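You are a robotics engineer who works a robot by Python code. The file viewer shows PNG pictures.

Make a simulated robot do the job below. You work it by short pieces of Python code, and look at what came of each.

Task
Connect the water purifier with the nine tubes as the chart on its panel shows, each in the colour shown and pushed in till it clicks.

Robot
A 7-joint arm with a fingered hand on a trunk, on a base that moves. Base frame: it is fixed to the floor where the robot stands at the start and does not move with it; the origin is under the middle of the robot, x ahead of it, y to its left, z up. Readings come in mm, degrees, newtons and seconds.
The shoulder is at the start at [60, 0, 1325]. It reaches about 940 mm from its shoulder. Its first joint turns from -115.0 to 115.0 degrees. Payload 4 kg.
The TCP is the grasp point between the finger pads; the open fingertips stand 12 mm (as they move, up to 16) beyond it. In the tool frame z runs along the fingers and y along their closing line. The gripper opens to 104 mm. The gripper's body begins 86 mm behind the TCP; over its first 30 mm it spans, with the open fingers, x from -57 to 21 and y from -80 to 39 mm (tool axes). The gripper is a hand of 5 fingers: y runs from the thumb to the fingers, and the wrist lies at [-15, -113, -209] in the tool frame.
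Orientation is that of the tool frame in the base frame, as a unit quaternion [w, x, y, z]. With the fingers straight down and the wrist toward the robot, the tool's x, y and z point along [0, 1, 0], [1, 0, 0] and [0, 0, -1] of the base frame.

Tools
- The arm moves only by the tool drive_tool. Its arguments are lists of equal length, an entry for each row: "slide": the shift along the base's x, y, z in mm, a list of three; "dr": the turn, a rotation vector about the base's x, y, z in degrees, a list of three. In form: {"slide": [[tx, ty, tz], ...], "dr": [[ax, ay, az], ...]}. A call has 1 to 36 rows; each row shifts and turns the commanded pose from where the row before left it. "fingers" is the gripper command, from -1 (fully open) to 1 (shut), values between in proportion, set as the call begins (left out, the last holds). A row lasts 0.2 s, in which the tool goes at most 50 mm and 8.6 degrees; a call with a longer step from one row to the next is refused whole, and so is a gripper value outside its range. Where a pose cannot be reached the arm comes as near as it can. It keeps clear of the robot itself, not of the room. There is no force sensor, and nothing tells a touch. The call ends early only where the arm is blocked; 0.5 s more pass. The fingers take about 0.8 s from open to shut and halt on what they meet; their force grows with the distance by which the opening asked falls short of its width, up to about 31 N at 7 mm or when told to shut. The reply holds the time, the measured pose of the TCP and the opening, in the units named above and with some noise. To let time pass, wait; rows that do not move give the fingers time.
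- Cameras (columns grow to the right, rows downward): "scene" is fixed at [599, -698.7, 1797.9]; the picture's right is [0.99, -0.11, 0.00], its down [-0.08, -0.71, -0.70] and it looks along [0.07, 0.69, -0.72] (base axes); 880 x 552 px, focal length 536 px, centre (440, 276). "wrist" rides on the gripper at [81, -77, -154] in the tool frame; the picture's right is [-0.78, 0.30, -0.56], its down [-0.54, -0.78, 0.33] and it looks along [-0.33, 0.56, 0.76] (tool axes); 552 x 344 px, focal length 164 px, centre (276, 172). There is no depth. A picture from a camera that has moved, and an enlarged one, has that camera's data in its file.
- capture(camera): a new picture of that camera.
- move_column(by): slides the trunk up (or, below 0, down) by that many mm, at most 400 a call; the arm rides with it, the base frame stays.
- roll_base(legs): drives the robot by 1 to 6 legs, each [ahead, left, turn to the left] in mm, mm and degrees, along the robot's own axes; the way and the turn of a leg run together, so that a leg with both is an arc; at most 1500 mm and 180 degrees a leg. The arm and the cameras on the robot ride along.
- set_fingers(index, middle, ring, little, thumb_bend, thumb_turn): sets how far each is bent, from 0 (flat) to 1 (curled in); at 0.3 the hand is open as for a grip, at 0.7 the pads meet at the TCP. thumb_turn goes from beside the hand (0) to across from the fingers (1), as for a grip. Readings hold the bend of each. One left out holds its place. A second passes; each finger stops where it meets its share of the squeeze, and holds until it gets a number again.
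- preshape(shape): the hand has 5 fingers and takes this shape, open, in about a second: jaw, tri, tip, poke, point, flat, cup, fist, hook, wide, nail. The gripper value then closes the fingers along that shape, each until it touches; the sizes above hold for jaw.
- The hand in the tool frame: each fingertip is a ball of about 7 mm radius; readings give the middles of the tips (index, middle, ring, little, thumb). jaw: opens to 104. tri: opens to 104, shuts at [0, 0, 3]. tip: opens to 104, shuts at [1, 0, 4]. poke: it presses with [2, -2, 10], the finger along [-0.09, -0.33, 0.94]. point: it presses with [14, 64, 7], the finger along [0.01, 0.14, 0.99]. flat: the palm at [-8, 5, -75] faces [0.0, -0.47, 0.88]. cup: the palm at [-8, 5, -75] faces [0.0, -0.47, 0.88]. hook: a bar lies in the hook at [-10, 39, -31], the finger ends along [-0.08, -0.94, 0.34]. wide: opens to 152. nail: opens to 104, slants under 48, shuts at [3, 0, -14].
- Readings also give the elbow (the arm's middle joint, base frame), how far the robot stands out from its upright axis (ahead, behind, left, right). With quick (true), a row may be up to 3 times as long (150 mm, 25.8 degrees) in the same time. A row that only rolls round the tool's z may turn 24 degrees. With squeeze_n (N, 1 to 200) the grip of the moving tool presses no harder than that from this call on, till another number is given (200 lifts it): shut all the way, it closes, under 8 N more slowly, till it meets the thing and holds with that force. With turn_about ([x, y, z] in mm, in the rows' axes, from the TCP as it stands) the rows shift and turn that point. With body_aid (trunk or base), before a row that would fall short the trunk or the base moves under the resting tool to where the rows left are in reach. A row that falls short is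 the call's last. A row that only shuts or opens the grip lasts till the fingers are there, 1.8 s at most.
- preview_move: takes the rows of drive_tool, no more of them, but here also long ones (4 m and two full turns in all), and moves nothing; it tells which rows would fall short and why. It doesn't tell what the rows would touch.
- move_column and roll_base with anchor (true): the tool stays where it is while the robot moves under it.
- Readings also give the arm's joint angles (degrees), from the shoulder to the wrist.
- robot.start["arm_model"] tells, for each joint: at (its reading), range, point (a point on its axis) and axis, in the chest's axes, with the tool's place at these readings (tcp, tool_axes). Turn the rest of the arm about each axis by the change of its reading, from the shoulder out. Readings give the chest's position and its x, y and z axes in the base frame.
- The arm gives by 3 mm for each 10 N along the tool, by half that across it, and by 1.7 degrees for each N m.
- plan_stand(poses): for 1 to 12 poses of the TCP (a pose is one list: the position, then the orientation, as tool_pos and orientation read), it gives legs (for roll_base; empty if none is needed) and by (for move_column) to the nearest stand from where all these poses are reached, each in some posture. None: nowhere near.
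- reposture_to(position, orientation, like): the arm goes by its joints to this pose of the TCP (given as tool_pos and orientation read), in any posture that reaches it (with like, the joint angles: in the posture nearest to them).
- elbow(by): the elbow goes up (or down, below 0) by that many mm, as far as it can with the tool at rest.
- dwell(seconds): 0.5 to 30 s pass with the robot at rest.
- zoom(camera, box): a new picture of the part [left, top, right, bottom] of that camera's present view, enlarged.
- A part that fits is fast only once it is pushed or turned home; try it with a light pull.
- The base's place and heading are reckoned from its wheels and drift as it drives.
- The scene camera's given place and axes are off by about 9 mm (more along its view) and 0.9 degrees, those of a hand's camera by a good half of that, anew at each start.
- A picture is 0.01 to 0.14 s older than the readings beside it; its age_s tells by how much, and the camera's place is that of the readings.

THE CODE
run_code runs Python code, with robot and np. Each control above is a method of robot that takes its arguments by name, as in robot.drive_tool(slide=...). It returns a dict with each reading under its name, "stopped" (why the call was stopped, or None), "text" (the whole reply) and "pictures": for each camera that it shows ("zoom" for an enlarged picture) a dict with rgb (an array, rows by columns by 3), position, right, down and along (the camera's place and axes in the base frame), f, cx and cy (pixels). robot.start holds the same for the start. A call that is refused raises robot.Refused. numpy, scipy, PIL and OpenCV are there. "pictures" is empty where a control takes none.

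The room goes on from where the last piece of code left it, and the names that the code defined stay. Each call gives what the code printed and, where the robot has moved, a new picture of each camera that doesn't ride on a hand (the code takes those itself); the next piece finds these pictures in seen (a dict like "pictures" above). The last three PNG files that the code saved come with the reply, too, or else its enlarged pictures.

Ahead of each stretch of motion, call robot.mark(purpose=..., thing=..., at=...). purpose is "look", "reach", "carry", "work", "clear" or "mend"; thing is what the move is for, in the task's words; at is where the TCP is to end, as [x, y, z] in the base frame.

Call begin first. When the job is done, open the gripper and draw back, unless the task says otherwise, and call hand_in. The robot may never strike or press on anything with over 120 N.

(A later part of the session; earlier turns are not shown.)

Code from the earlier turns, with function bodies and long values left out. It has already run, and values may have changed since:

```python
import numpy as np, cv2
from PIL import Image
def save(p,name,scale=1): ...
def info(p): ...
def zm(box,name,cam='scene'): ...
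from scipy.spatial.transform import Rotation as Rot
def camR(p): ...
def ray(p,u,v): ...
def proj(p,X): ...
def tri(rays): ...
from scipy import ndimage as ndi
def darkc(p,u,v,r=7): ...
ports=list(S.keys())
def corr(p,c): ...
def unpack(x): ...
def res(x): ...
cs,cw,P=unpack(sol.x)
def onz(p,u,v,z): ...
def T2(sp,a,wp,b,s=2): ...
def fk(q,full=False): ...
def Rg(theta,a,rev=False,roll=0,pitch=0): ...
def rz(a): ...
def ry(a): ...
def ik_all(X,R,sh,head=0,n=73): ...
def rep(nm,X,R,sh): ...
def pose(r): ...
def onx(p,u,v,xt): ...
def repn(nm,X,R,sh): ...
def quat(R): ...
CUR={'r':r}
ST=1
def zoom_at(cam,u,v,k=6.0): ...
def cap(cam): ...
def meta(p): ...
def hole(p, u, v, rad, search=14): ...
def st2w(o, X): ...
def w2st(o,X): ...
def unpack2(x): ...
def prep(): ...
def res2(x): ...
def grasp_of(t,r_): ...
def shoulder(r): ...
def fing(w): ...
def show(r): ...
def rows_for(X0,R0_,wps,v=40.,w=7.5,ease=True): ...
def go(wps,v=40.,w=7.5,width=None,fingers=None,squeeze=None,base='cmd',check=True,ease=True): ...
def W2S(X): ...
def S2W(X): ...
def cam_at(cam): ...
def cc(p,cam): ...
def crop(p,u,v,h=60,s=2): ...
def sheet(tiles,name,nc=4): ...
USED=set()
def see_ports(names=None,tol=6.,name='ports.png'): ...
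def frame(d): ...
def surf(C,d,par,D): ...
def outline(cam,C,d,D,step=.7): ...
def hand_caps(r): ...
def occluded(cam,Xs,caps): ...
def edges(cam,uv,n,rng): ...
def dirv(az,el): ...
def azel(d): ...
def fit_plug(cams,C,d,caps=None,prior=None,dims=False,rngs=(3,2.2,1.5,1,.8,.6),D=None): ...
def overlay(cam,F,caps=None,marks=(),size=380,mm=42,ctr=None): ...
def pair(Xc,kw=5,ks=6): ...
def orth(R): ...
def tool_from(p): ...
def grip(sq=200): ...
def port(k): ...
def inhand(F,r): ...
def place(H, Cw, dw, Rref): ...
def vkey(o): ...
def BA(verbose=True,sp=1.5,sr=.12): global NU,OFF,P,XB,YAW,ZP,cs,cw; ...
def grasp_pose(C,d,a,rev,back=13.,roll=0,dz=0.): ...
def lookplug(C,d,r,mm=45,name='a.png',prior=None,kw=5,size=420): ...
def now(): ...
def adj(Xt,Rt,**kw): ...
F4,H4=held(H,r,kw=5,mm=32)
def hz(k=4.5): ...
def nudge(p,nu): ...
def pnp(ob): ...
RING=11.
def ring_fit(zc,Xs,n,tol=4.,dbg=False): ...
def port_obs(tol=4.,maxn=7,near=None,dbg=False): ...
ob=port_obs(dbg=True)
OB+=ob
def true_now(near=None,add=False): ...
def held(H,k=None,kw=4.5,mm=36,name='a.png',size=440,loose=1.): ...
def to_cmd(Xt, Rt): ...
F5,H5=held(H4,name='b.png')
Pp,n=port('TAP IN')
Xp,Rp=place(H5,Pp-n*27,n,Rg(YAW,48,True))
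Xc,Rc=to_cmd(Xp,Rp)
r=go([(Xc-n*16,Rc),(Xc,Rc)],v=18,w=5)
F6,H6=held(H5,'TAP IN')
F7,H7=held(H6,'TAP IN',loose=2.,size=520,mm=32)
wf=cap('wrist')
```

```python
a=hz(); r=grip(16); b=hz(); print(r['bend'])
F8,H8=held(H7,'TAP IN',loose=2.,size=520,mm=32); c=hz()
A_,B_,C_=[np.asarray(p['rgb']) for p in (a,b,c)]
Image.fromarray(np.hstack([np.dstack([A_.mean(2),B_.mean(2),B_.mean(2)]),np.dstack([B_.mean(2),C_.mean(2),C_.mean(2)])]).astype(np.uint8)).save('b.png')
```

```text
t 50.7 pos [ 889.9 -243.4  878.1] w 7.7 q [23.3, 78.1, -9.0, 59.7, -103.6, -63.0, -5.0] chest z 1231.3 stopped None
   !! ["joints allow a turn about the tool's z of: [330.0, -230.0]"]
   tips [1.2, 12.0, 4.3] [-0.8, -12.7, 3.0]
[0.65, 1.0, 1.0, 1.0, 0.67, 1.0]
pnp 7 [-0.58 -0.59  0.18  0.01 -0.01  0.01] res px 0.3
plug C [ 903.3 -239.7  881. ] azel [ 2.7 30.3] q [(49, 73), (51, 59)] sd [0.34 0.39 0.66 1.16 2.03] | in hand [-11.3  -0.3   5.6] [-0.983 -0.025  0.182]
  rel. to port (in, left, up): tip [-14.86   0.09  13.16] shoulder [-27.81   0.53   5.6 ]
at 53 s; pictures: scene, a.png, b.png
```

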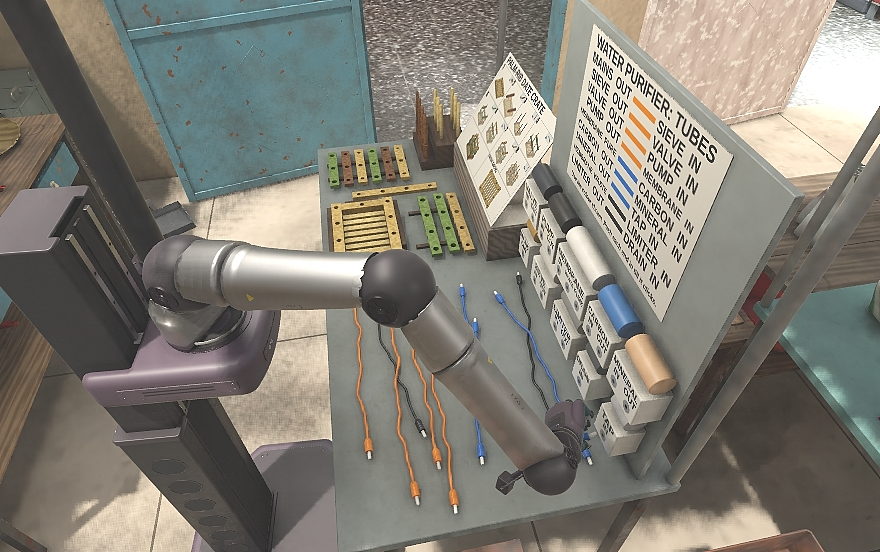

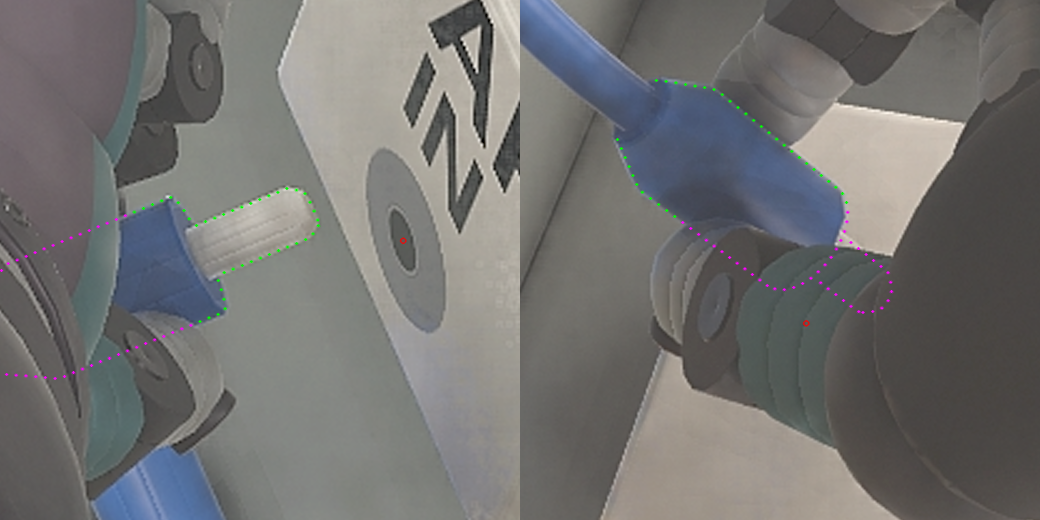

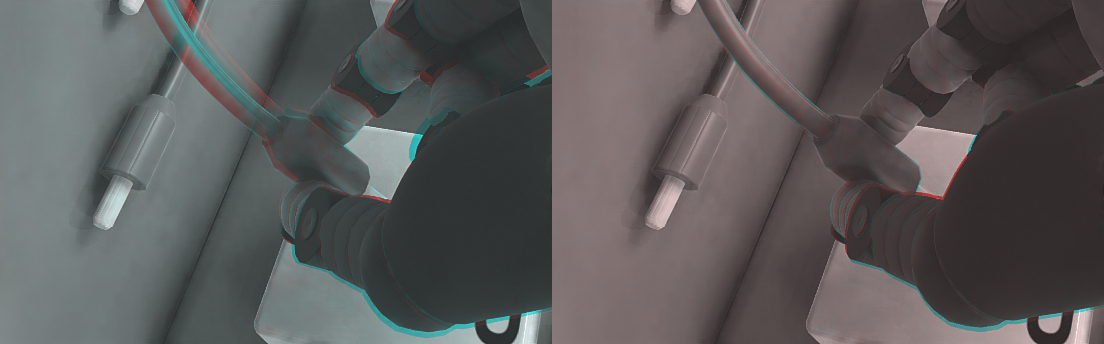

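```python
Pp,n=port('TAP IN'); up=np.array([0,0,1.]); l=np.cross(up,n)
X,R=pose(CUR['t']); T=F8['C']+15*F8['d']; dT=(Pp-2.5*n+0.2*up)-T
robot.mark(purpose='work',thing='blue tube end into TAP IN',at=(X+dT+12*n+12*up).round().tolist())
Xc,Rc=to_cmd(X+dT,R); r=go([(Xc,Rc)],v=6)
F9,H9=held(H8,'TAP IN',size=520,mm=28)
```

```text
t 54.9 pos [ 902.7 -241.8  864.7] w 8.8 q [23.0, 81.7, -9.2, 54.2, -103.7, -63.1, -2.8] chest z 1231.3 stopped None
   !! ["joints allow a turn about the tool's z of: [310.0, -220.0]"]
   err [ 0.1 -1.3 -0.4] [0.17 0.14 0.21] 5 rows
pnp 5 [ 0.89  0.93 -1.04 -0.   -0.01 -0.01] res px 0.2
plug C [ 917.8 -239.5  865.4] azel [ 3.3 24.5] q [(43, 71), (50, 61)] sd [0.3  0.31 0.5  0.84 1.52] | in hand [-11.1   0.7   7.7] [-0.96  -0.017  0.278]
  rel. to port (in, left, up): tip [ 0.34 -0.74 -3.71] shoulder [-13.3   -0.42  -9.94]
at 58 s; pictures: scene, a.png
```

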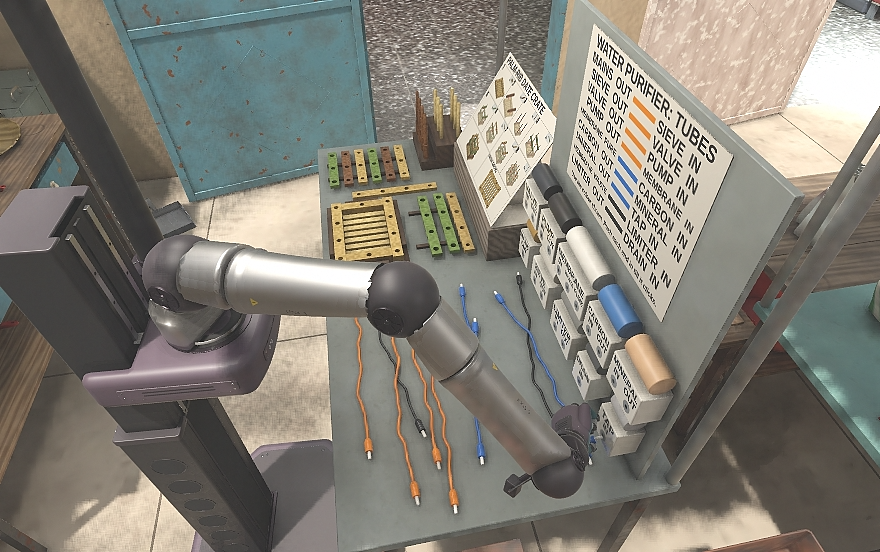

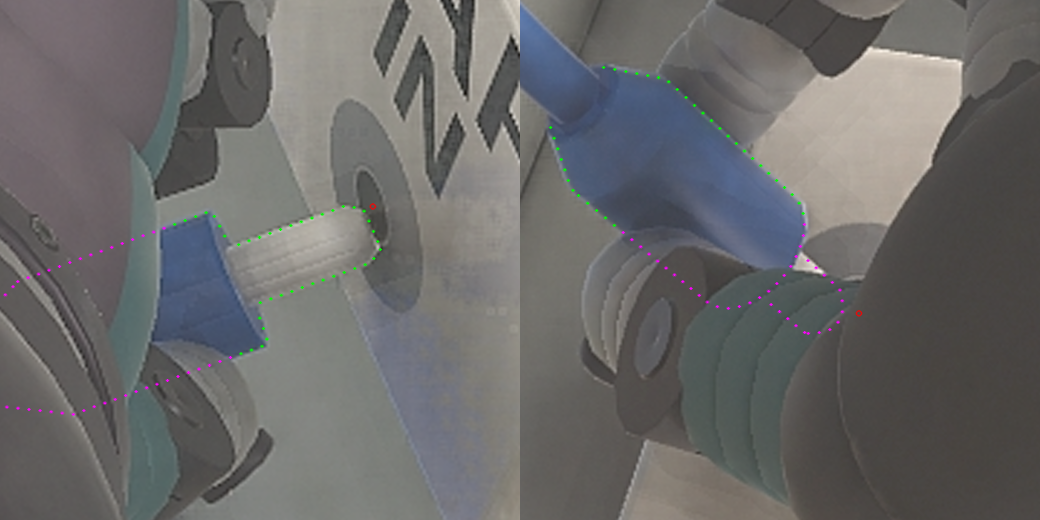

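```python
def nud(dn,dl,du,k,**kw):
    Pp,n=port(k); Xc,Rc=CUR['cmd']; return go([(Xc+dn*n+dl*np.cross(up,n)+du*up,Rc)],**kw)
r=nud(0,.7,3.2,'TAP IN',v=4)
F9,H9=held(H9,'TAP IN',size=520,mm=28)
```

```text
t 58.9 pos [ 904.6 -241.7  867.5] w 9.7 q [22.9, 81.2, -9.3, 54.6, -103.7, -63.1, -2.8] chest z 1231.3 stopped None
   !! ["joints allow a turn about the tool's z of: [320.0, -220.0]"]
   err [ 2.  -1.9 -0.8] [0.17 0.14 0.21] 1 rows
pnp 7 [ 0.24 -1.67  0.73 -0.02  0.04 -0.01] res px 0.3
plug C [ 917.9 -239.   869.5] azel [ 3.1 24.9] q [(44, 71), (46, 57)] sd [0.33 0.38 0.63 1.03 1.89] | in hand [-11.4  -0.2   6.9] [-0.962 -0.021  0.272]
  rel. to port (in, left, up): tip [ 0.43 -0.35  0.42] shoulder [-13.17   0.03  -5.9 ]
at 64 s; pictures: scene, a.png
```

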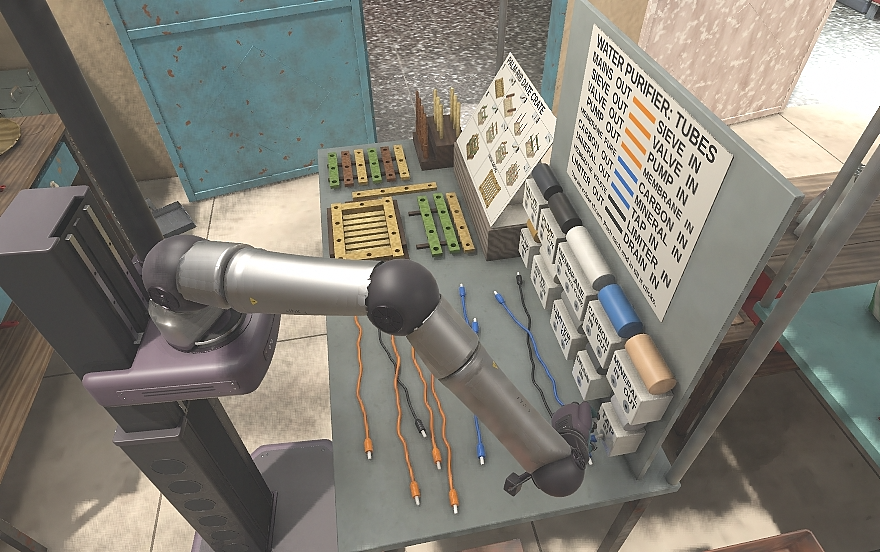

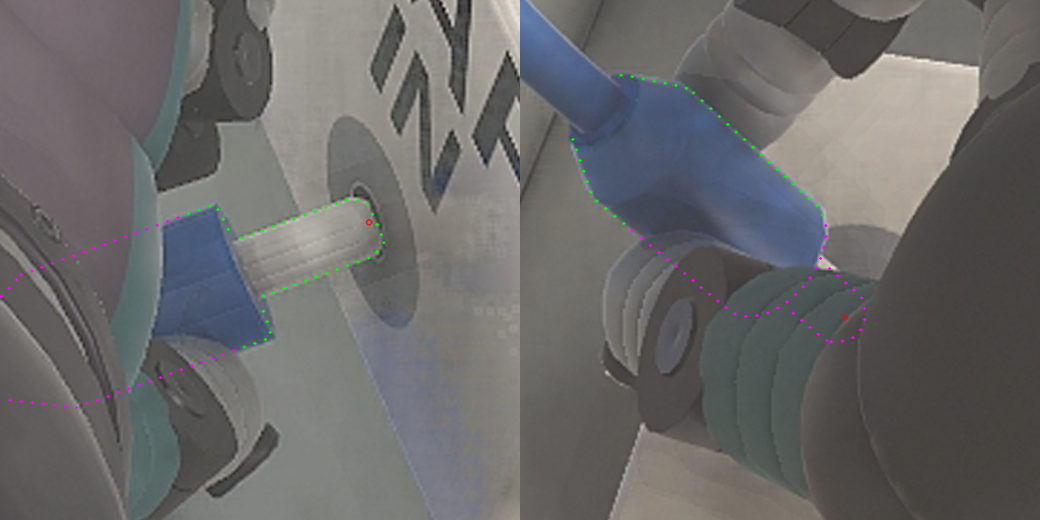

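```python
def pinch_of(F,r):
    X,R=pose(r); mid=X+R@[0.5,0,3.3]; return F['C']+((mid-F['C'])@F['d'])*F['d']
def arc_in(F,k,dtilt=0.,depth=8.5,v=3.):
    Pp,n=port(k); l=np.cross(up,n); X,R=pose(CUR['t']); Q=pinch_of(F,CUR['t']); L=np.linalg.norm(F['C']+15*F['d']-Q); ph=azel(F['d'])[1]; q=R.T@(Q-X); wps=[]
    for s_,tin in ((1,3.),(.68,4.5),(.32,6.5),(0,depth)):
        p_=np.radians(ph*s_); T=Pp+n*tin+up*np.tan(p_)*min(tin,3)*.85; Qt=T-L*(n*np.cos(p_)+up*np.sin(p_))
        Rt=Rot.from_rotvec(-l*np.radians(dtilt*(1-s_))).as_matrix()@R; wps.append(to_cmd(Qt-Rt@q,Rt))
    return go(wps,v=v,w=3,check=False)
r=arc_in(F9,'TAP IN',dtilt=10)
def Hlevel(H,k,r):
    X,R=pose(r); n=port(k)[1]; q=H[0]+((np.array([0.5,0,3.3])-H[0])@H[1])*H[1]; dd=R.T@n; return q+dd*np.linalg.norm(H[0]-q),dd
F10,H10=held(Hlevel(H9,'TAP IN',r),'TAP IN',size=520,mm=32,loose=2)
```

```text
t 66.0 pos [ 906.4 -241.7  877.8] w 9.1 q [26.8, 80.0, -3.3, 59.7, -99.4, -61.4, -16.9] chest z 1228.9 stopped None
   !! ["joints allow a turn about the tool's z of: [240.0, -210.0]"]
   err [-1.2 -2.  -1.3] [0.09 0.41 0.42] 6 rows
pnp 7 [ 0.11 -0.33 -0.85  0.03 -0.01 -0.02] res px 0.5
plug C [ 920.  -238.3  874. ] azel [2.4 6.1] q [(50, 95), (28, 52)] sd [0.15 0.2  0.27 0.75 0.98] | in hand [-5.4  0.6 11.8] [-0.714 -0.034  0.699]
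  rel. to port (in, left, up): tip [3.88 0.01 0.21] shoulder [-11.02   0.6   -1.39]
at 66 s; pictures: scene, a.png
```

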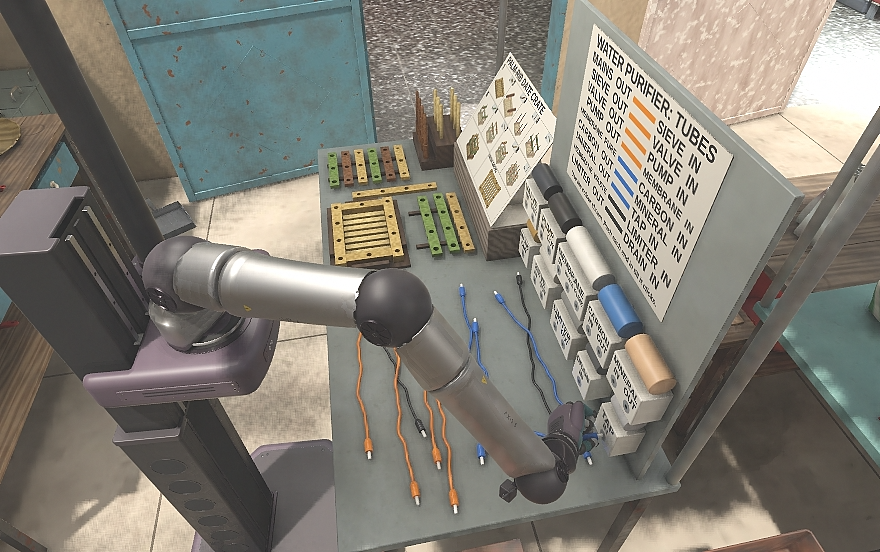

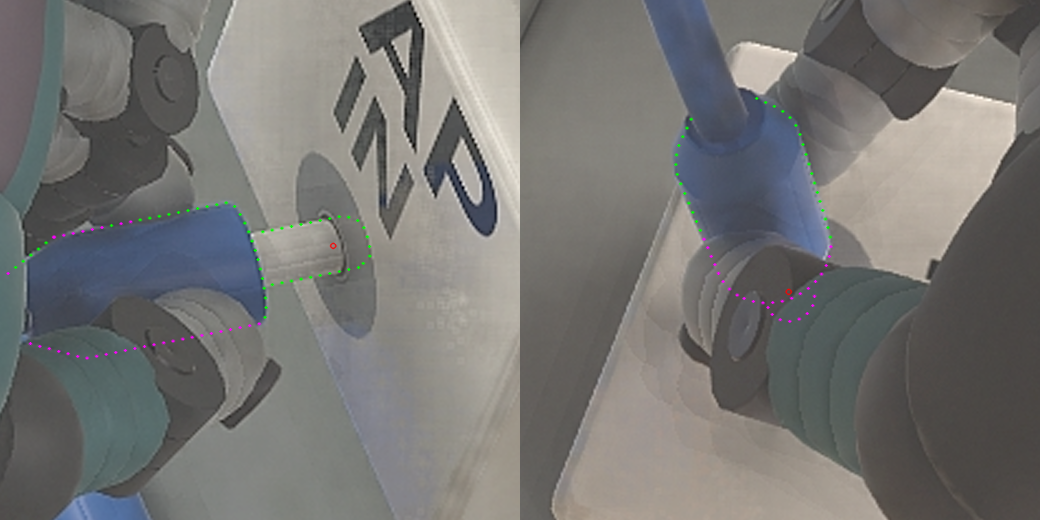

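```python
Pp,n=port('TAP IN'); l=np.cross(up,n); Xc,Rc=CUR['cmd']
r=go([(Xc+up*1.8-l*.6,Rc),(Xc+up*2.0-l*.8+n*7,Rc)],v=2.5,fingers=1,squeeze=26)
F10,H10=held(Hlevel(H10,'TAP IN',r),'TAP IN',size=520,mm=32,loose=2)
```

```text
t 68.1 pos [ 912.  -241.5  881.5] w 7.4 q [26.5, 80.4, -3.5, 58.3, -99.6, -61.5, -15.7] chest z 1228.6 stopped None
   !! ["joints allow a turn about the tool's z of: [240.0, -210.0]"]
   err [-2.6 -1.6  0.4] [0.09 0.41 0.42] 6 rows
pnp 7 [-1.29  0.39 -0.62  0.05  0.    0.02] res px 0.4
plug C [ 924.4 -238.2  874.7] azel [2. 4.] q [(37, 79), (37, 53)] sd [0.17 0.28 0.42 0.89 1.31] | in hand [-3.8  0.7 12.3] [-0.688 -0.041  0.725]
  rel. to port (in, left, up): tip [ 8.26 -0.33  0.4 ] shoulder [-6.69  0.37 -0.66]
at 68 s; pictures: scene, a.png
```

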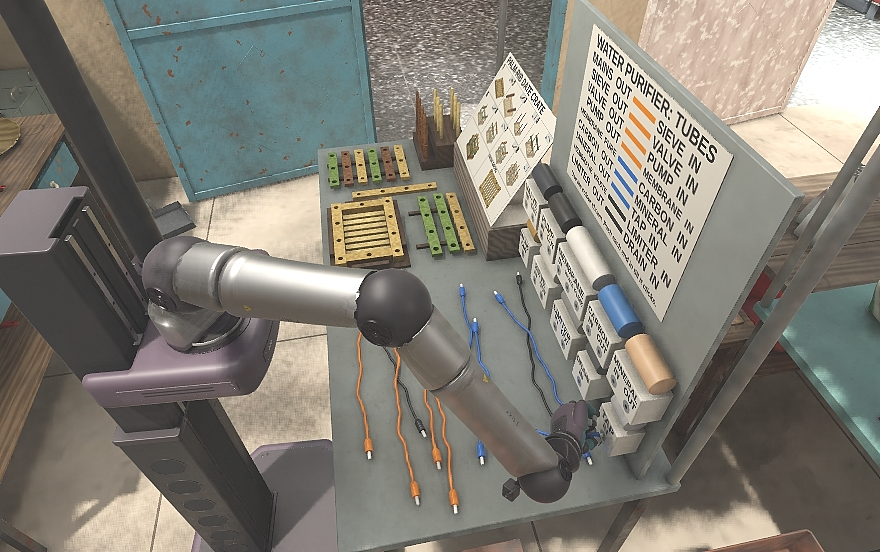

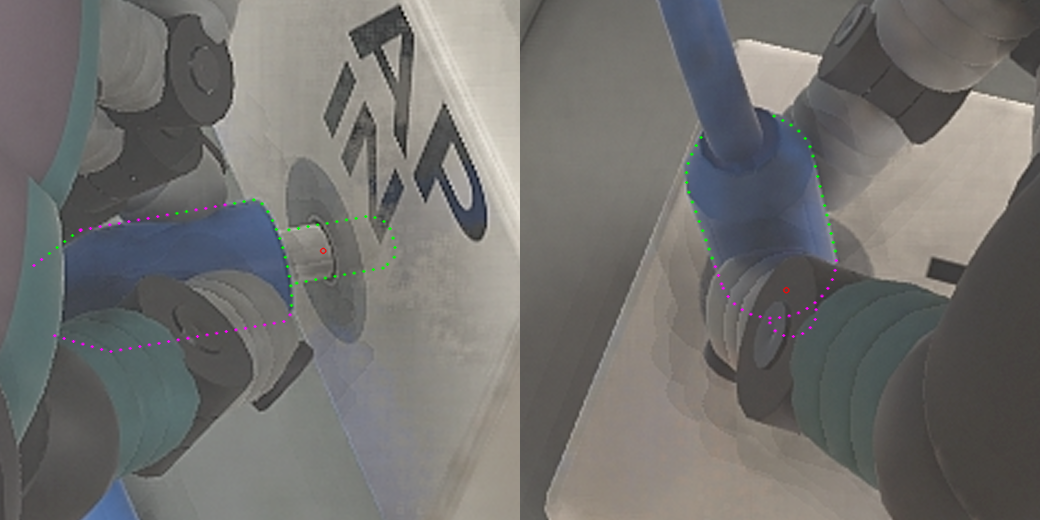

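```python
def opn(w):
    r=robot.drive_tool(slide=[[0,0,0]],dr=[[0,0,0]],fingers=fing(w)); CUR['m']=r; show(r); return r
r=opn(23)
r,nu=true_now(near=Pp); X,R=pose(r); print('true',X.round(1),'cmd',CUR['cmd'][0].round(1))
cams=pair(F10['C']-4*n,kw=4.5); cams[1]=nudge(cams[1],nu); caps=hand_caps(r); F11=fit_plug(cams,F10['C'],F10['d'],caps,lambda C,d:np.r_[(C-F10['C'])/3,(d-F10['d'])/.1])
B=np.array([n,l,up]); print(B@(F11['C']-Pp),azel(F11['d']),F11['q'],'pinch mid',B@(X+R@[.5,0,3.3]-Pp))
Image.fromarray(np.hstack([overlay(c,F11,caps,marks=[Pp],size=480,mm=32) for c in cams])).save('a.png')
```

```text
t 69.6 pos [ 916.3 -241.4  879.3] w 24.3 q [26.4, 80.7, -3.4, 57.7, -99.5, -61.4, -15.5] chest z 1228.8 stopped None
   !! ["joints allow a turn about the tool's z of: [240.0, -210.0]"]
pnp 6 [ 1.34 -0.76 -0.13 -0.01  0.01 -0.06] res px 0.4
true [ 916.4 -239.4  878.5] cmd [ 914.6 -239.9  881.1]
[-6.63179717  1.07297087 -1.25241734] (np.float64(1.8028148318680661), np.float64(3.0922913335741384)) [(52, 98), (51, 97)] pinch mid [-12.47578732  -0.20387161   0.68319153]
at 70 s; pictures: scene, a.png
```

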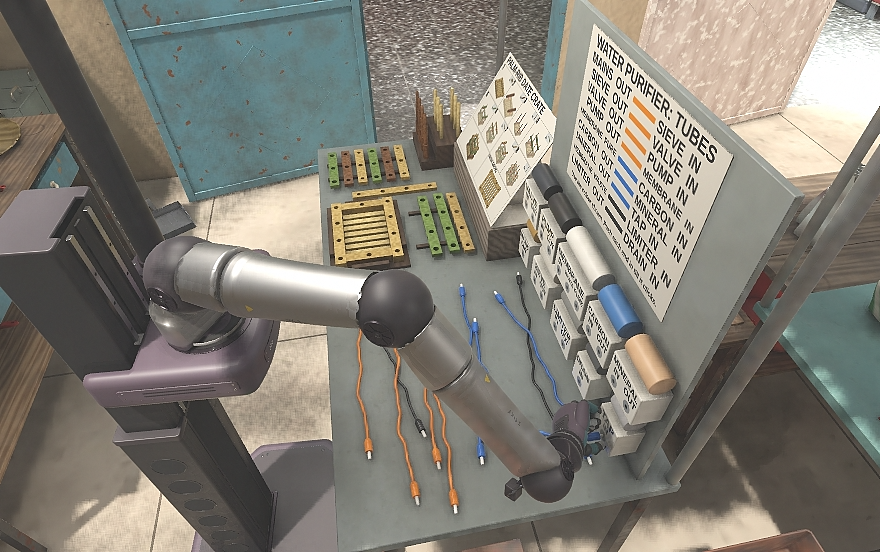

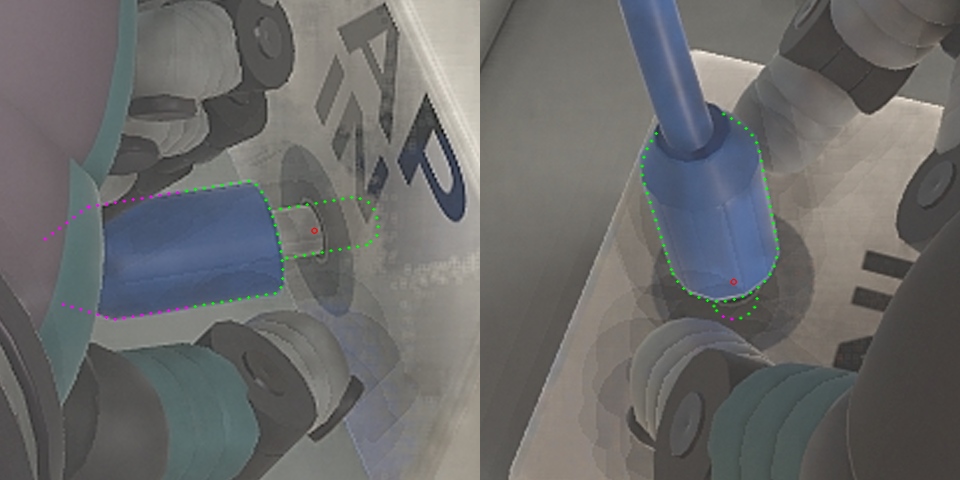

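```python
r=nud(-10.3,.7,-2.5,'TAP IN',v=8)
r=grip(26); X0=np.array(r['tool_pos'])
r=nud(12,-.3,0,'TAP IN',v=3)
X,R=pose(r); Hh=(np.array([.5,0,3.3])+15*R.T@n,R.T@n)
F10,H10=held(Hh,'TAP IN',size=520,mm=32,loose=2)
```

```text
t 70.5 pos [ 904.9 -242.5  877.6] w 23.4 q [27.0, 79.8, -3.3, 60.3, -99.0, -61.4, -17.6] chest z 1228.8 stopped None
   !! ["joints allow a turn about the tool's z of: [240.0, -210.0]"]
   err [ 0.6 -2.4 -1. ] [0.15 0.16 0.31] 2 rows
t 72.2 pos [ 905.  -242.6  877.7] w 8.1 q [27.0, 79.8, -3.3, 60.3, -99.0, -61.4, -17.6] chest z 1228.8 stopped None
   !! ["joints allow a turn about the tool's z of: [240.0, -210.0]"]
   tips [1.4, 13.3, 3.4] [-0.2, -9.3, 2.3]
t 74.1 pos [ 909.3 -241.3  879.5] w 9.8 q [26.4, 80.5, -3.8, 58.3, -99.6, -61.7, -15.6] chest z 1228.5 stopped None
   !! ["joints allow a turn about the tool's z of: [240.0, -210.0]"]
   err [-7.  -1.9  0.9] [0.09 0.52 0.42] 6 rows
pnp 7 [0.08 0.02 0.38 0.04 0.03 0.03] res px 0.4
plug C [ 924.4 -238.   874.5] azel [1.9 4. ] q [(51, 97), (28, 46)] sd [0.16 0.28 0.5  0.93 1.51] | in hand [-6.3  1.2 14.6] [-0.691 -0.045  0.721]
  rel. to port (in, left, up): tip [ 8.34 -0.15  0.13] shoulder [-6.61  0.58 -0.92]
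at 74 s; pictures: scene, a.png
```

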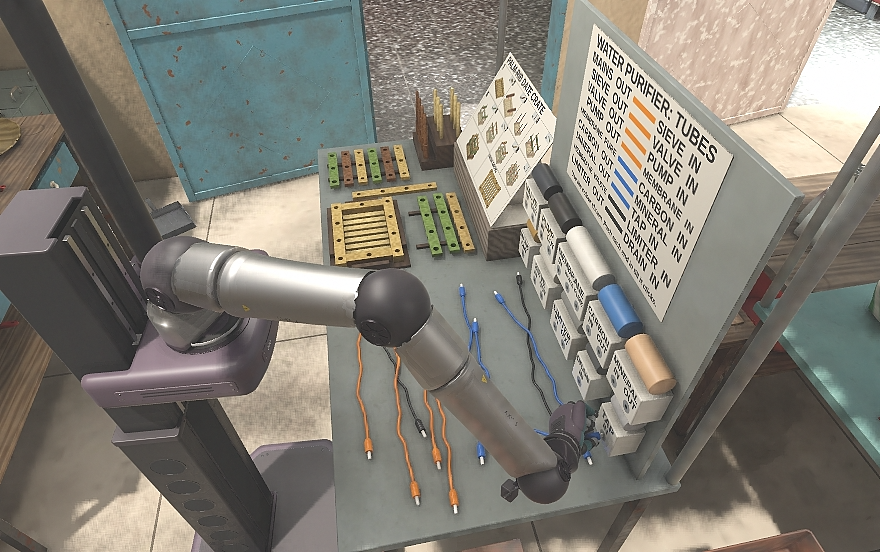

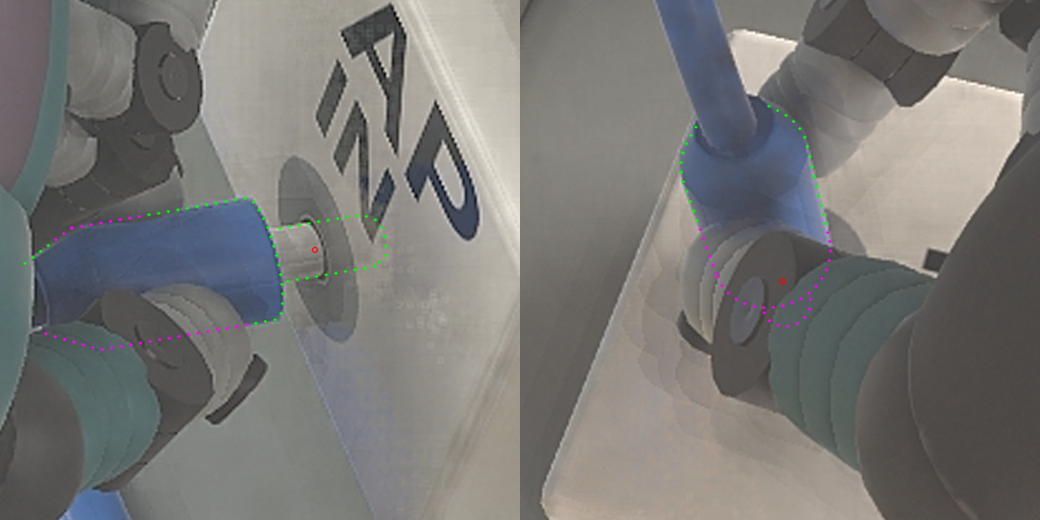

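```python
r=nud(-8.0,0,0,'TAP IN',v=5)
F11,H11=held(H10,'TAP IN',name=None)
r=nud(-2.5,0,0,'TAP IN',v=3)
F12,H12=held(H11,'TAP IN',size=520,mm=32)
```

```text
t 75.2 pos [ 907.7 -242.1  879.1] w 9.5 q [26.6, 80.0, -3.7, 59.5, -99.1, -61.6, -16.8] chest z 1229.5 stopped None
   !! ["joints allow a turn about the tool's z of: [240.0, -210.0]"]
   err [-0.6 -2.1  0.5] [0.1  0.26 0.42] 4 rows
pnp 7 [0.33 0.88 0.52 0.01 0.02 0.04] res px 0.3
plug C [ 924.4 -237.7  873.9] azel [2.8 2.2] q [(56, 97), (25, 45)] sd [0.16 0.29 0.54 0.9  1.58] | in hand [-6.5  1.4 15.7] [-0.664 -0.028  0.747]
  rel. to port (in, left, up): tip [ 8.42  0.35 -0.93] shoulder [-6.57  0.82 -1.5 ]
t 75.6 pos [ 907.4 -242.2  879.1] w 9.4 q [26.7, 79.9, -3.6, 59.7, -99.0, -61.6, -17.0] chest z 1229.5 stopped None
   !! ["joints allow a turn about the tool's z of: [240.0, -210.0]"]
   err [ 1.6 -2.   0.5] [0.2  0.27 0.47] 1 rows
pnp 7 [0.47 0.93 0.54 0.01 0.01 0.03] res px 0.3
plug C [ 924.4 -237.8  874. ] azel [3.1 2.3] q [(56, 94), (26, 42)] sd [0.15 0.32 0.62 0.91 1.75] | in hand [-6.8  1.4 15.8] [-0.665 -0.023  0.747]
  rel. to port (in, left, up): tip [ 8.39  0.38 -0.75] shoulder [-6.59  0.78 -1.36]
at 76 s; pictures: scene, a.png
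```

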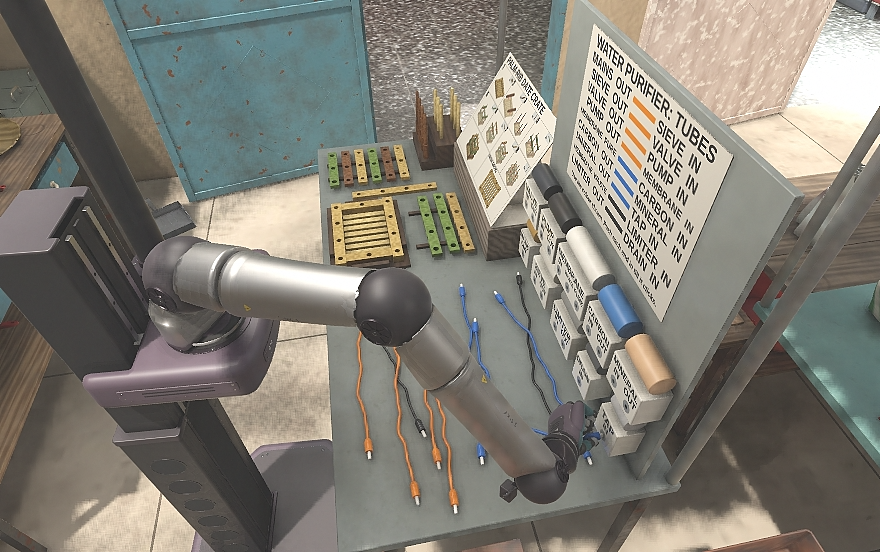

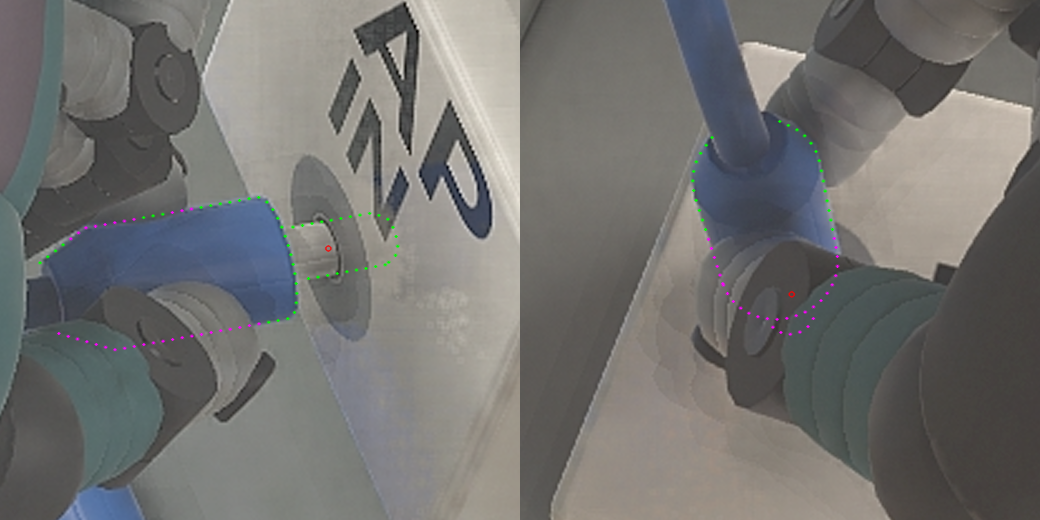

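```python
r=nud(1.2,-1.2,3.0,'TAP IN',v=3)
F12,H12=held(H12,'TAP IN',size=520,mm=32)
```

```text
t 76.7 pos [ 907.6 -242.4  880.4] w 10.8 q [26.7, 79.7, -3.7, 59.8, -99.1, -61.7, -16.9] chest z 1229.5 stopped None
   !! ["joints allow a turn about the tool's z of: [240.0, -210.0]"]
   err [ 0.5 -1.1 -1.2] [0.15 0.31 0.31] 2 rows
pnp 6 [ 2.1  -0.12 -1.49 -0.   -0.07 -0.06] res px 0.4
plug C [ 924.5 -237.7  874.4] azel [2.4 1.4] q [(45, 96), (30, 45)] sd [0.16 0.33 0.6  1.03 1.75] | in hand [-6.4  1.5 16.1] [-0.653 -0.036  0.756]
  rel. to port (in, left, up): tip [ 8.46  0.2  -0.63] shoulder [-6.52  0.81 -1.  ]
at 77 s; pictures: scene, a.png
```

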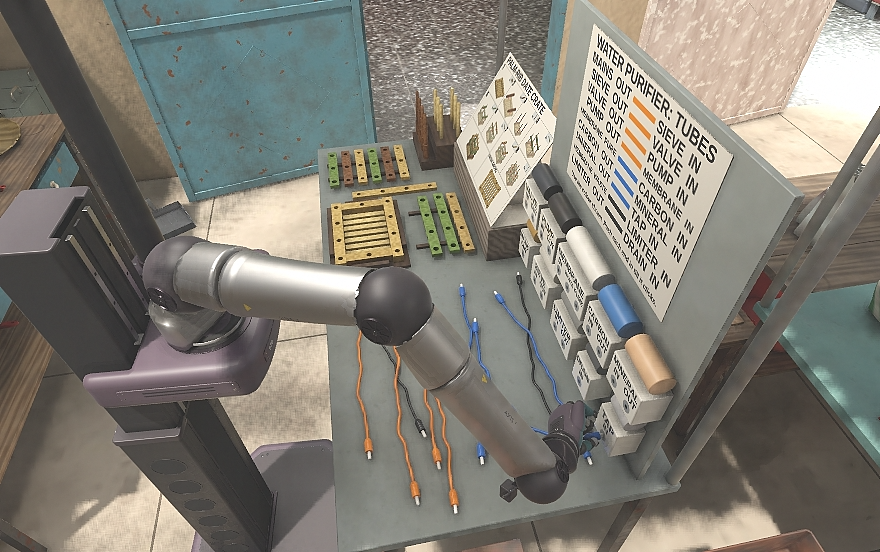

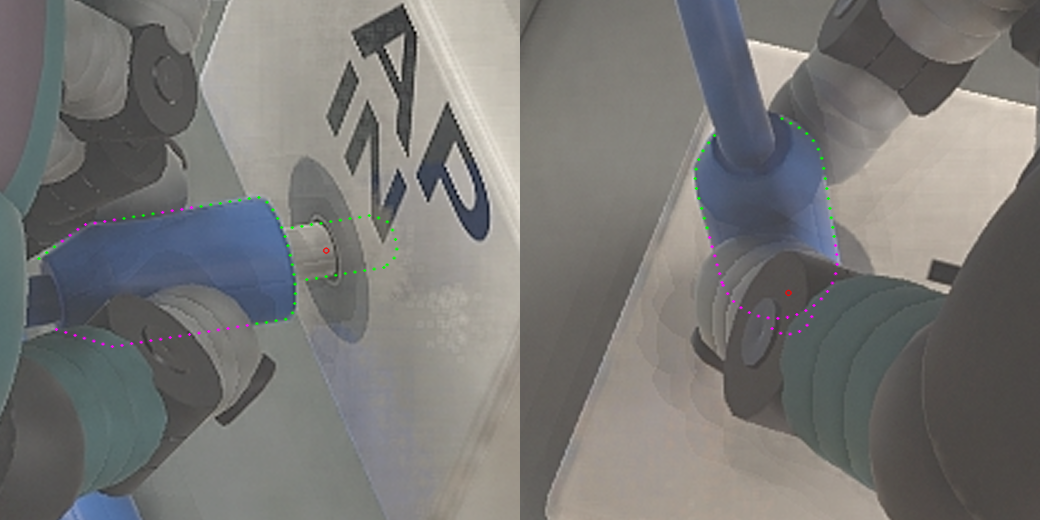

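```python
def imgpos(F):
    c=F['cams'][0]; k=c['f']/536.5; return (((proj(c,np.array([F['C'],F['C']-22*F['d']]))-[c['cx'],c['cy']])/k)*1000/536.5).round(2).tolist()
print(imgpos(F10),imgpos(F11),imgpos(F12))
r=nud(-3.5,.6,.6,'TAP IN',v=3)
F13,H13=held(H12,'TAP IN',size=520,mm=32); print(imgpos(F13))
```

```text
[[296.6, 297.81], [275.06, 301.5]] [[296.43, 297.88], [275.12, 301.57]] [[296.58, 297.63], [275.24, 301.01]]
t 77.8 pos [ 905.1 -241.   881.4] w 8.6 q [26.8, 79.2, -3.6, 60.9, -98.7, -61.6, -17.6] chest z 1229.6 stopped None
   !! ["joints allow a turn about the tool's z of: [240.0, -210.0]"]
   err [ 1.5  0.  -0.8] [0.2  0.16 0.21] 2 rows
pnp 7 [ 0.06  0.27 -0.53  0.03  0.01 -0.02] res px 0.3
plug C [ 923.1 -237.8  875.2] azel [1.2 1.4] q [(54, 91), (28, 46)] sd [0.15 0.25 0.43 0.82 1.29] | in hand [-7.1  1.3 17.2] [-0.651 -0.053  0.757]
  rel. to port (in, left, up): tip [ 7.08 -0.03  0.16] shoulder [-7.89  0.87 -0.2 ]
[[295.41, 297.41], [273.92, 300.39]]
at 78 s; pictures: scene, a.png
```

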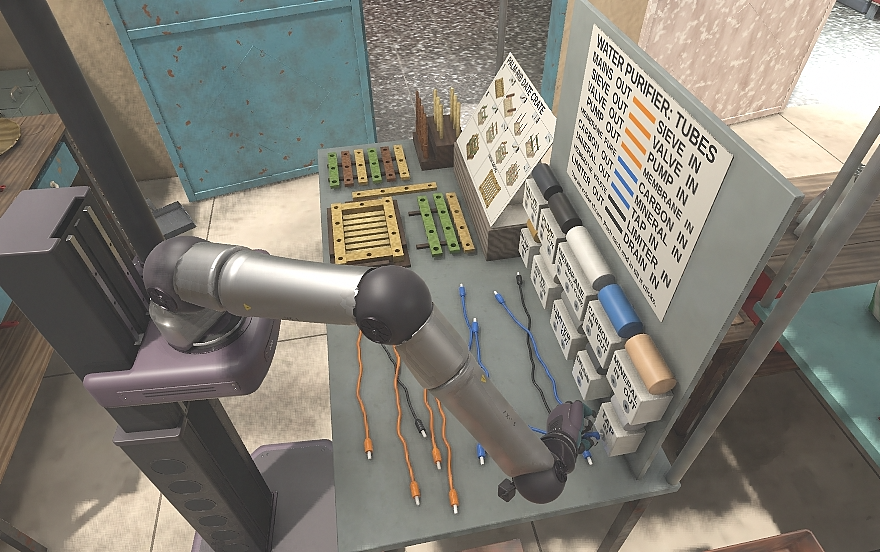

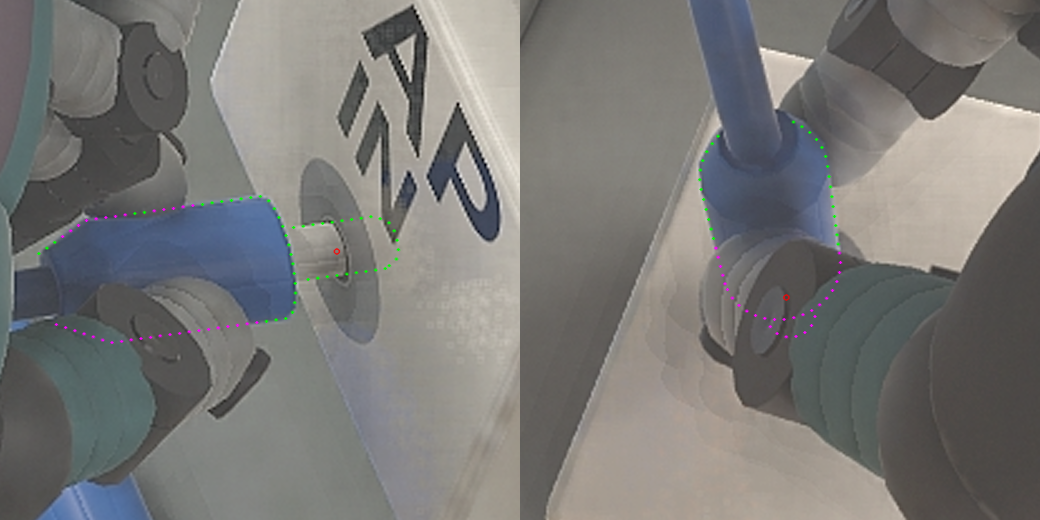

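```python
def align_push(F,k,depth,v=2.5,yawgain=1.,du=0.,dl=0.,**kw):
    Pp,n=port(k); l=np.cross(up,n); X,R=pose(CUR['t']); Q=pinch_of(F,CUR['t']); q=R.T@(Q-X); L=(F['C']-Q)@F['d']
    dy=(azel(n)[0]-azel(F['d'])[0])*yawgain; Rt=rz(np.radians(dy))@R; cur=(Q-Pp)@n
    w1=to_cmd(Pp+cur*n+du*up+dl*l-Rt@q,Rt); w2=to_cmd(Pp+(depth-15-L)*n+du*up+dl*l-Rt@q,Rt)
    return go([w1,w2],v=v,w=3,check=False,**kw)
r=align_push(F13,'TAP IN',14.)
F14,H14=held(H13,'TAP IN',size=520,mm=32); print(imgpos(F14))
```

```text
t 79.4 pos [ 908.  -243.2  882.5] w 9.3 q [26.6, 81.3, -4.9, 55.7, -101.6, -65.2, -14.8] chest z 1229.7 stopped None
   !! ["joints allow a turn about the tool's z of: [270.0, -230.0]"]
   err [-2.7 -0.8 -0.2] [0.15 0.33 0.32] 6 rows
pnp 7 [ 1.83 -0.18  0.77 -0.05  0.    0.02] res px 0.2
plug C [ 924.9 -237.9  874.5] azel [4.4 0.6] q [(45, 84), (28, 42)] sd [0.16 0.3  0.53 1.05 1.58] | in hand [-4.6  1.8 16.4] [-0.643 -0.059  0.763]
  rel. to port (in, left, up): tip [ 8.83  0.49 -0.68] shoulder [-6.17  0.57 -0.85]
[[297.03, 297.71], [276.01, 301.64]]
at 79 s; pictures: scene, a.png
```

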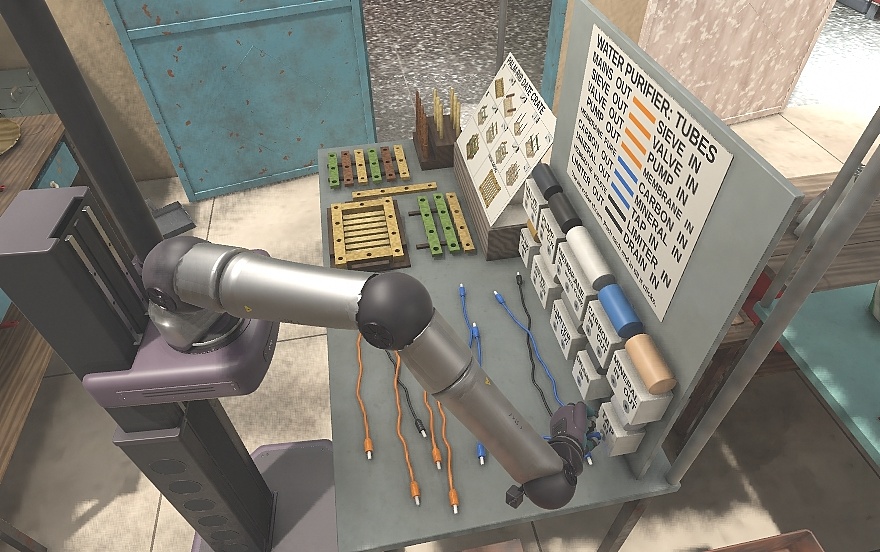

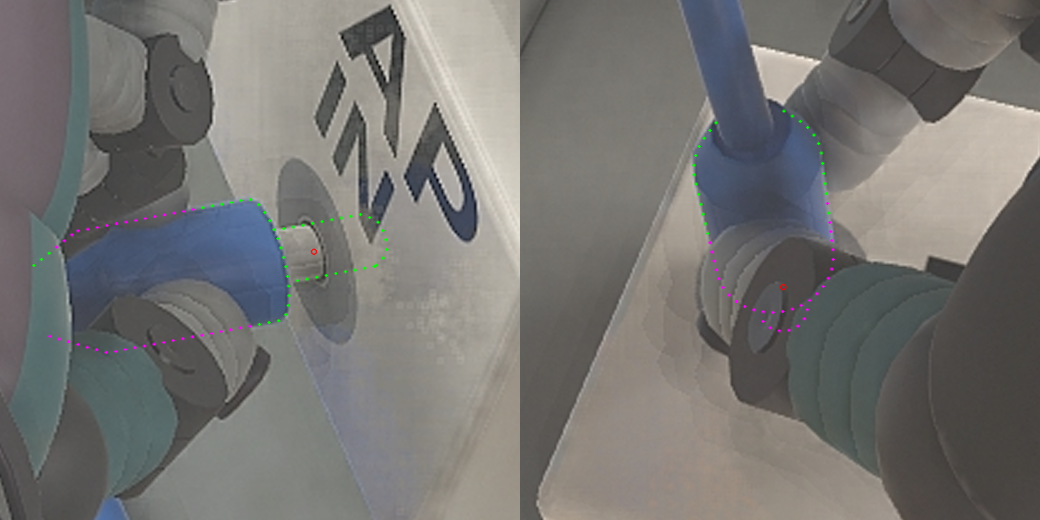

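```python
def free_plug(F,k,name='a.png',size=480,mm=32):
    Pp,n=port(k); B=np.array([n,np.cross(up,n),up]); r,nu=true_now(near=Pp); X,R=pose(r)
    cams=pair(F['C']-4*n,kw=4.5); cams[1]=nudge(cams[1],nu); caps=hand_caps(r); G=fit_plug(cams,F['C'],F['d'],caps,lambda C,d:np.r_[(C-F['C'])/3,(d-F['d'])/.1]); G['cams']=cams
    print('shoulder',(B@(G['C']-Pp)).round(2),'tip',(B@(G['C']+15*G['d']-Pp)).round(2),np.round(azel(G['d']),1),G['q'],'pinch mid',(B@(X+R@[.5,0,3.3]-Pp)).round(1))
    if name: Image.fromarray(np.hstack([overlay(c,G,caps,marks=[Pp],size=size,mm=mm) for c in cams])).save(name)
    return G
Xc,Rc=CUR['cmd']; r=go([(Xc-n*3.5,Rc)],v=4)
Xc,Rc=CUR['cmd']; r=go([(Xc,Rc),(Xc-n*2-up*1.,Rc),(Xc-n*3-up*3.,Rc)],v=2,width=24)
F15=free_plug(F14,'TAP IN'); print(r['fingertips'])
```

```text
t 80.0 pos [ 908.  -243.6  882.9] w 8.9 q [26.6, 81.0, -4.9, 56.2, -101.4, -65.1, -15.3] chest z 1229.0 stopped None
   !! ["joints allow a turn about the tool's z of: [270.0, -240.0]"]
   err [ 0.8 -0.9  0.2] [0.21 0.23 0.21] 1 rows
t 82.3 pos [ 904.8 -243.7  879.4] w 27.4 q [26.8, 80.9, -4.8, 57.1, -101.2, -64.9, -16.2] chest z 1229.0 stopped None
   !! ["joints allow a turn about the tool's z of: [270.0, -240.0]"]
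   err [ 0.6 -0.8 -0.3] [0.04 0.37 0.01] 4 rows
pnp 6 [-0.69  1.49 -0.59  0.04 -0.01 -0.01] res px 0.5
shoulder [-6.08  0.29 -0.63] tip [ 8.9  -0.12 -0.01] [3.1 2.4] [(75, 128), (48, 77)] pinch mid [-24.3  -2.6   1.3]
[[-0.8, 20.7, 4.1], [-9.4, -3.9, -47.1], [-25.1, -7.0, -56.6], [-36.0, -7.5, -62.3], [0.3, -19.6, 2.6]]
at 82 s; pictures: scene, a.png
```

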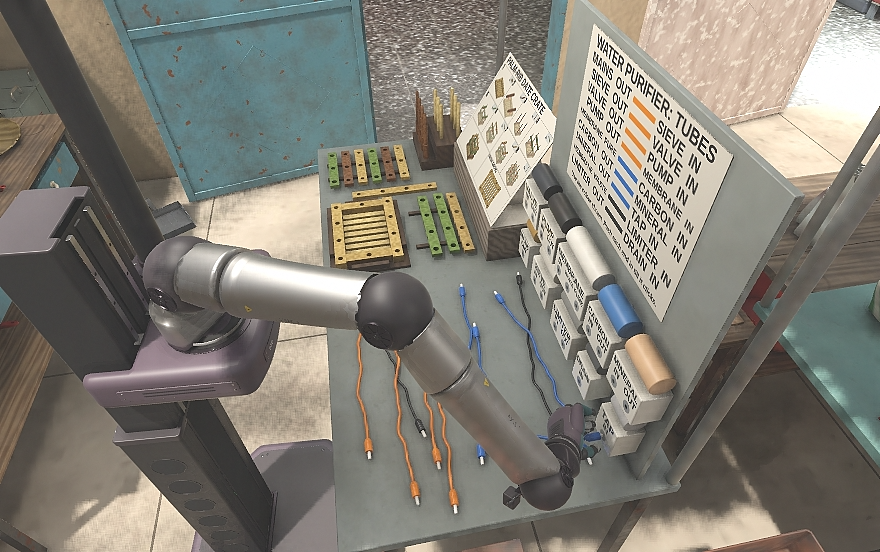

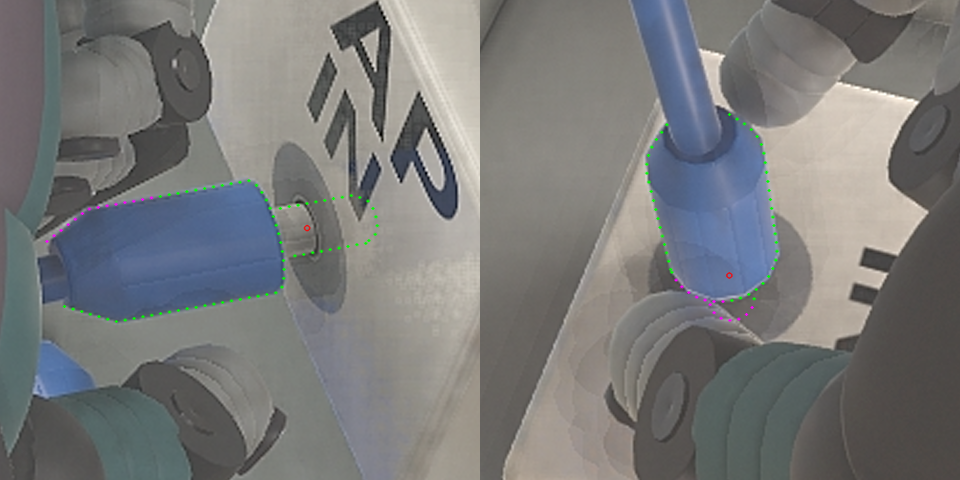

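```python
r=nud(.5,2.6,-2.0,'TAP IN',v=4)
r=grip(200)
r=nud(12,0,-1.2,'TAP IN',v=4); print(r['fingertips'][0],r['fingertips'][4])
X,R=pose(r); Hh=(np.array([1.5,1,4])+14*R.T@n,R.T@n)
F16,H16=held(Hh,'TAP IN',size=520,mm=32,loose=2); print(imgpos(F16))
```

```text
t 83.0 pos [ 904.9 -241.1  876.9] w 27.4 q [26.6, 81.0, -4.7, 57.3, -100.9, -64.6, -16.4] chest z 1229.0 stopped None
   !! ["joints allow a turn about the tool's z of: [260.0, -230.0]"]
   err [ 0.4 -0.8 -0.8] [ 0.2   0.22 -0.04] 1 rows
t 84.5 pos [ 905.2 -240.5  876.6] w 8.8 q [26.6, 81.1, -4.7, 57.2, -100.9, -64.5, -16.4] chest z 1229.0 stopped None
   !! ["joints allow a turn about the tool's z of: [260.0, -230.0]"]
   tips [1.4, 11.3, 4.5] [0.5, -12.4, 1.9]
t 85.9 pos [ 909.3 -241.   877.2] w 8.8 q [26.2, 82.2, -5.1, 54.8, -101.4, -65.0, -14.4] chest z 1230.3 stopped None
   !! ["joints allow a turn about the tool's z of: [270.0, -230.0]"]
   err [-7.2 -1.7  0.7] [0.23 0.59 0.11] 5 rows
[1.4, 11.3, 4.5] [0.6, -10.9, 1.5]
pnp 7 [-0.25 -1.05  0.22  0.01  0.   -0.07] res px 0.3
plug C [ 925.8 -237.8  873.9] azel [4.3 1.3] q [(58, 101), (22, 40)] sd [0.15 0.3  0.58 1.03 1.76] | in hand [-9.2 -0.4 14.4] [-0.655 -0.059  0.753]
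  rel. to port (in, left, up): tip [ 9.79  0.52 -1.16] shoulder [-5.21  0.62 -1.49]
[[297.8, 297.8], [276.74, 301.82]]
at 86 s; pictures: scene, a.png
```

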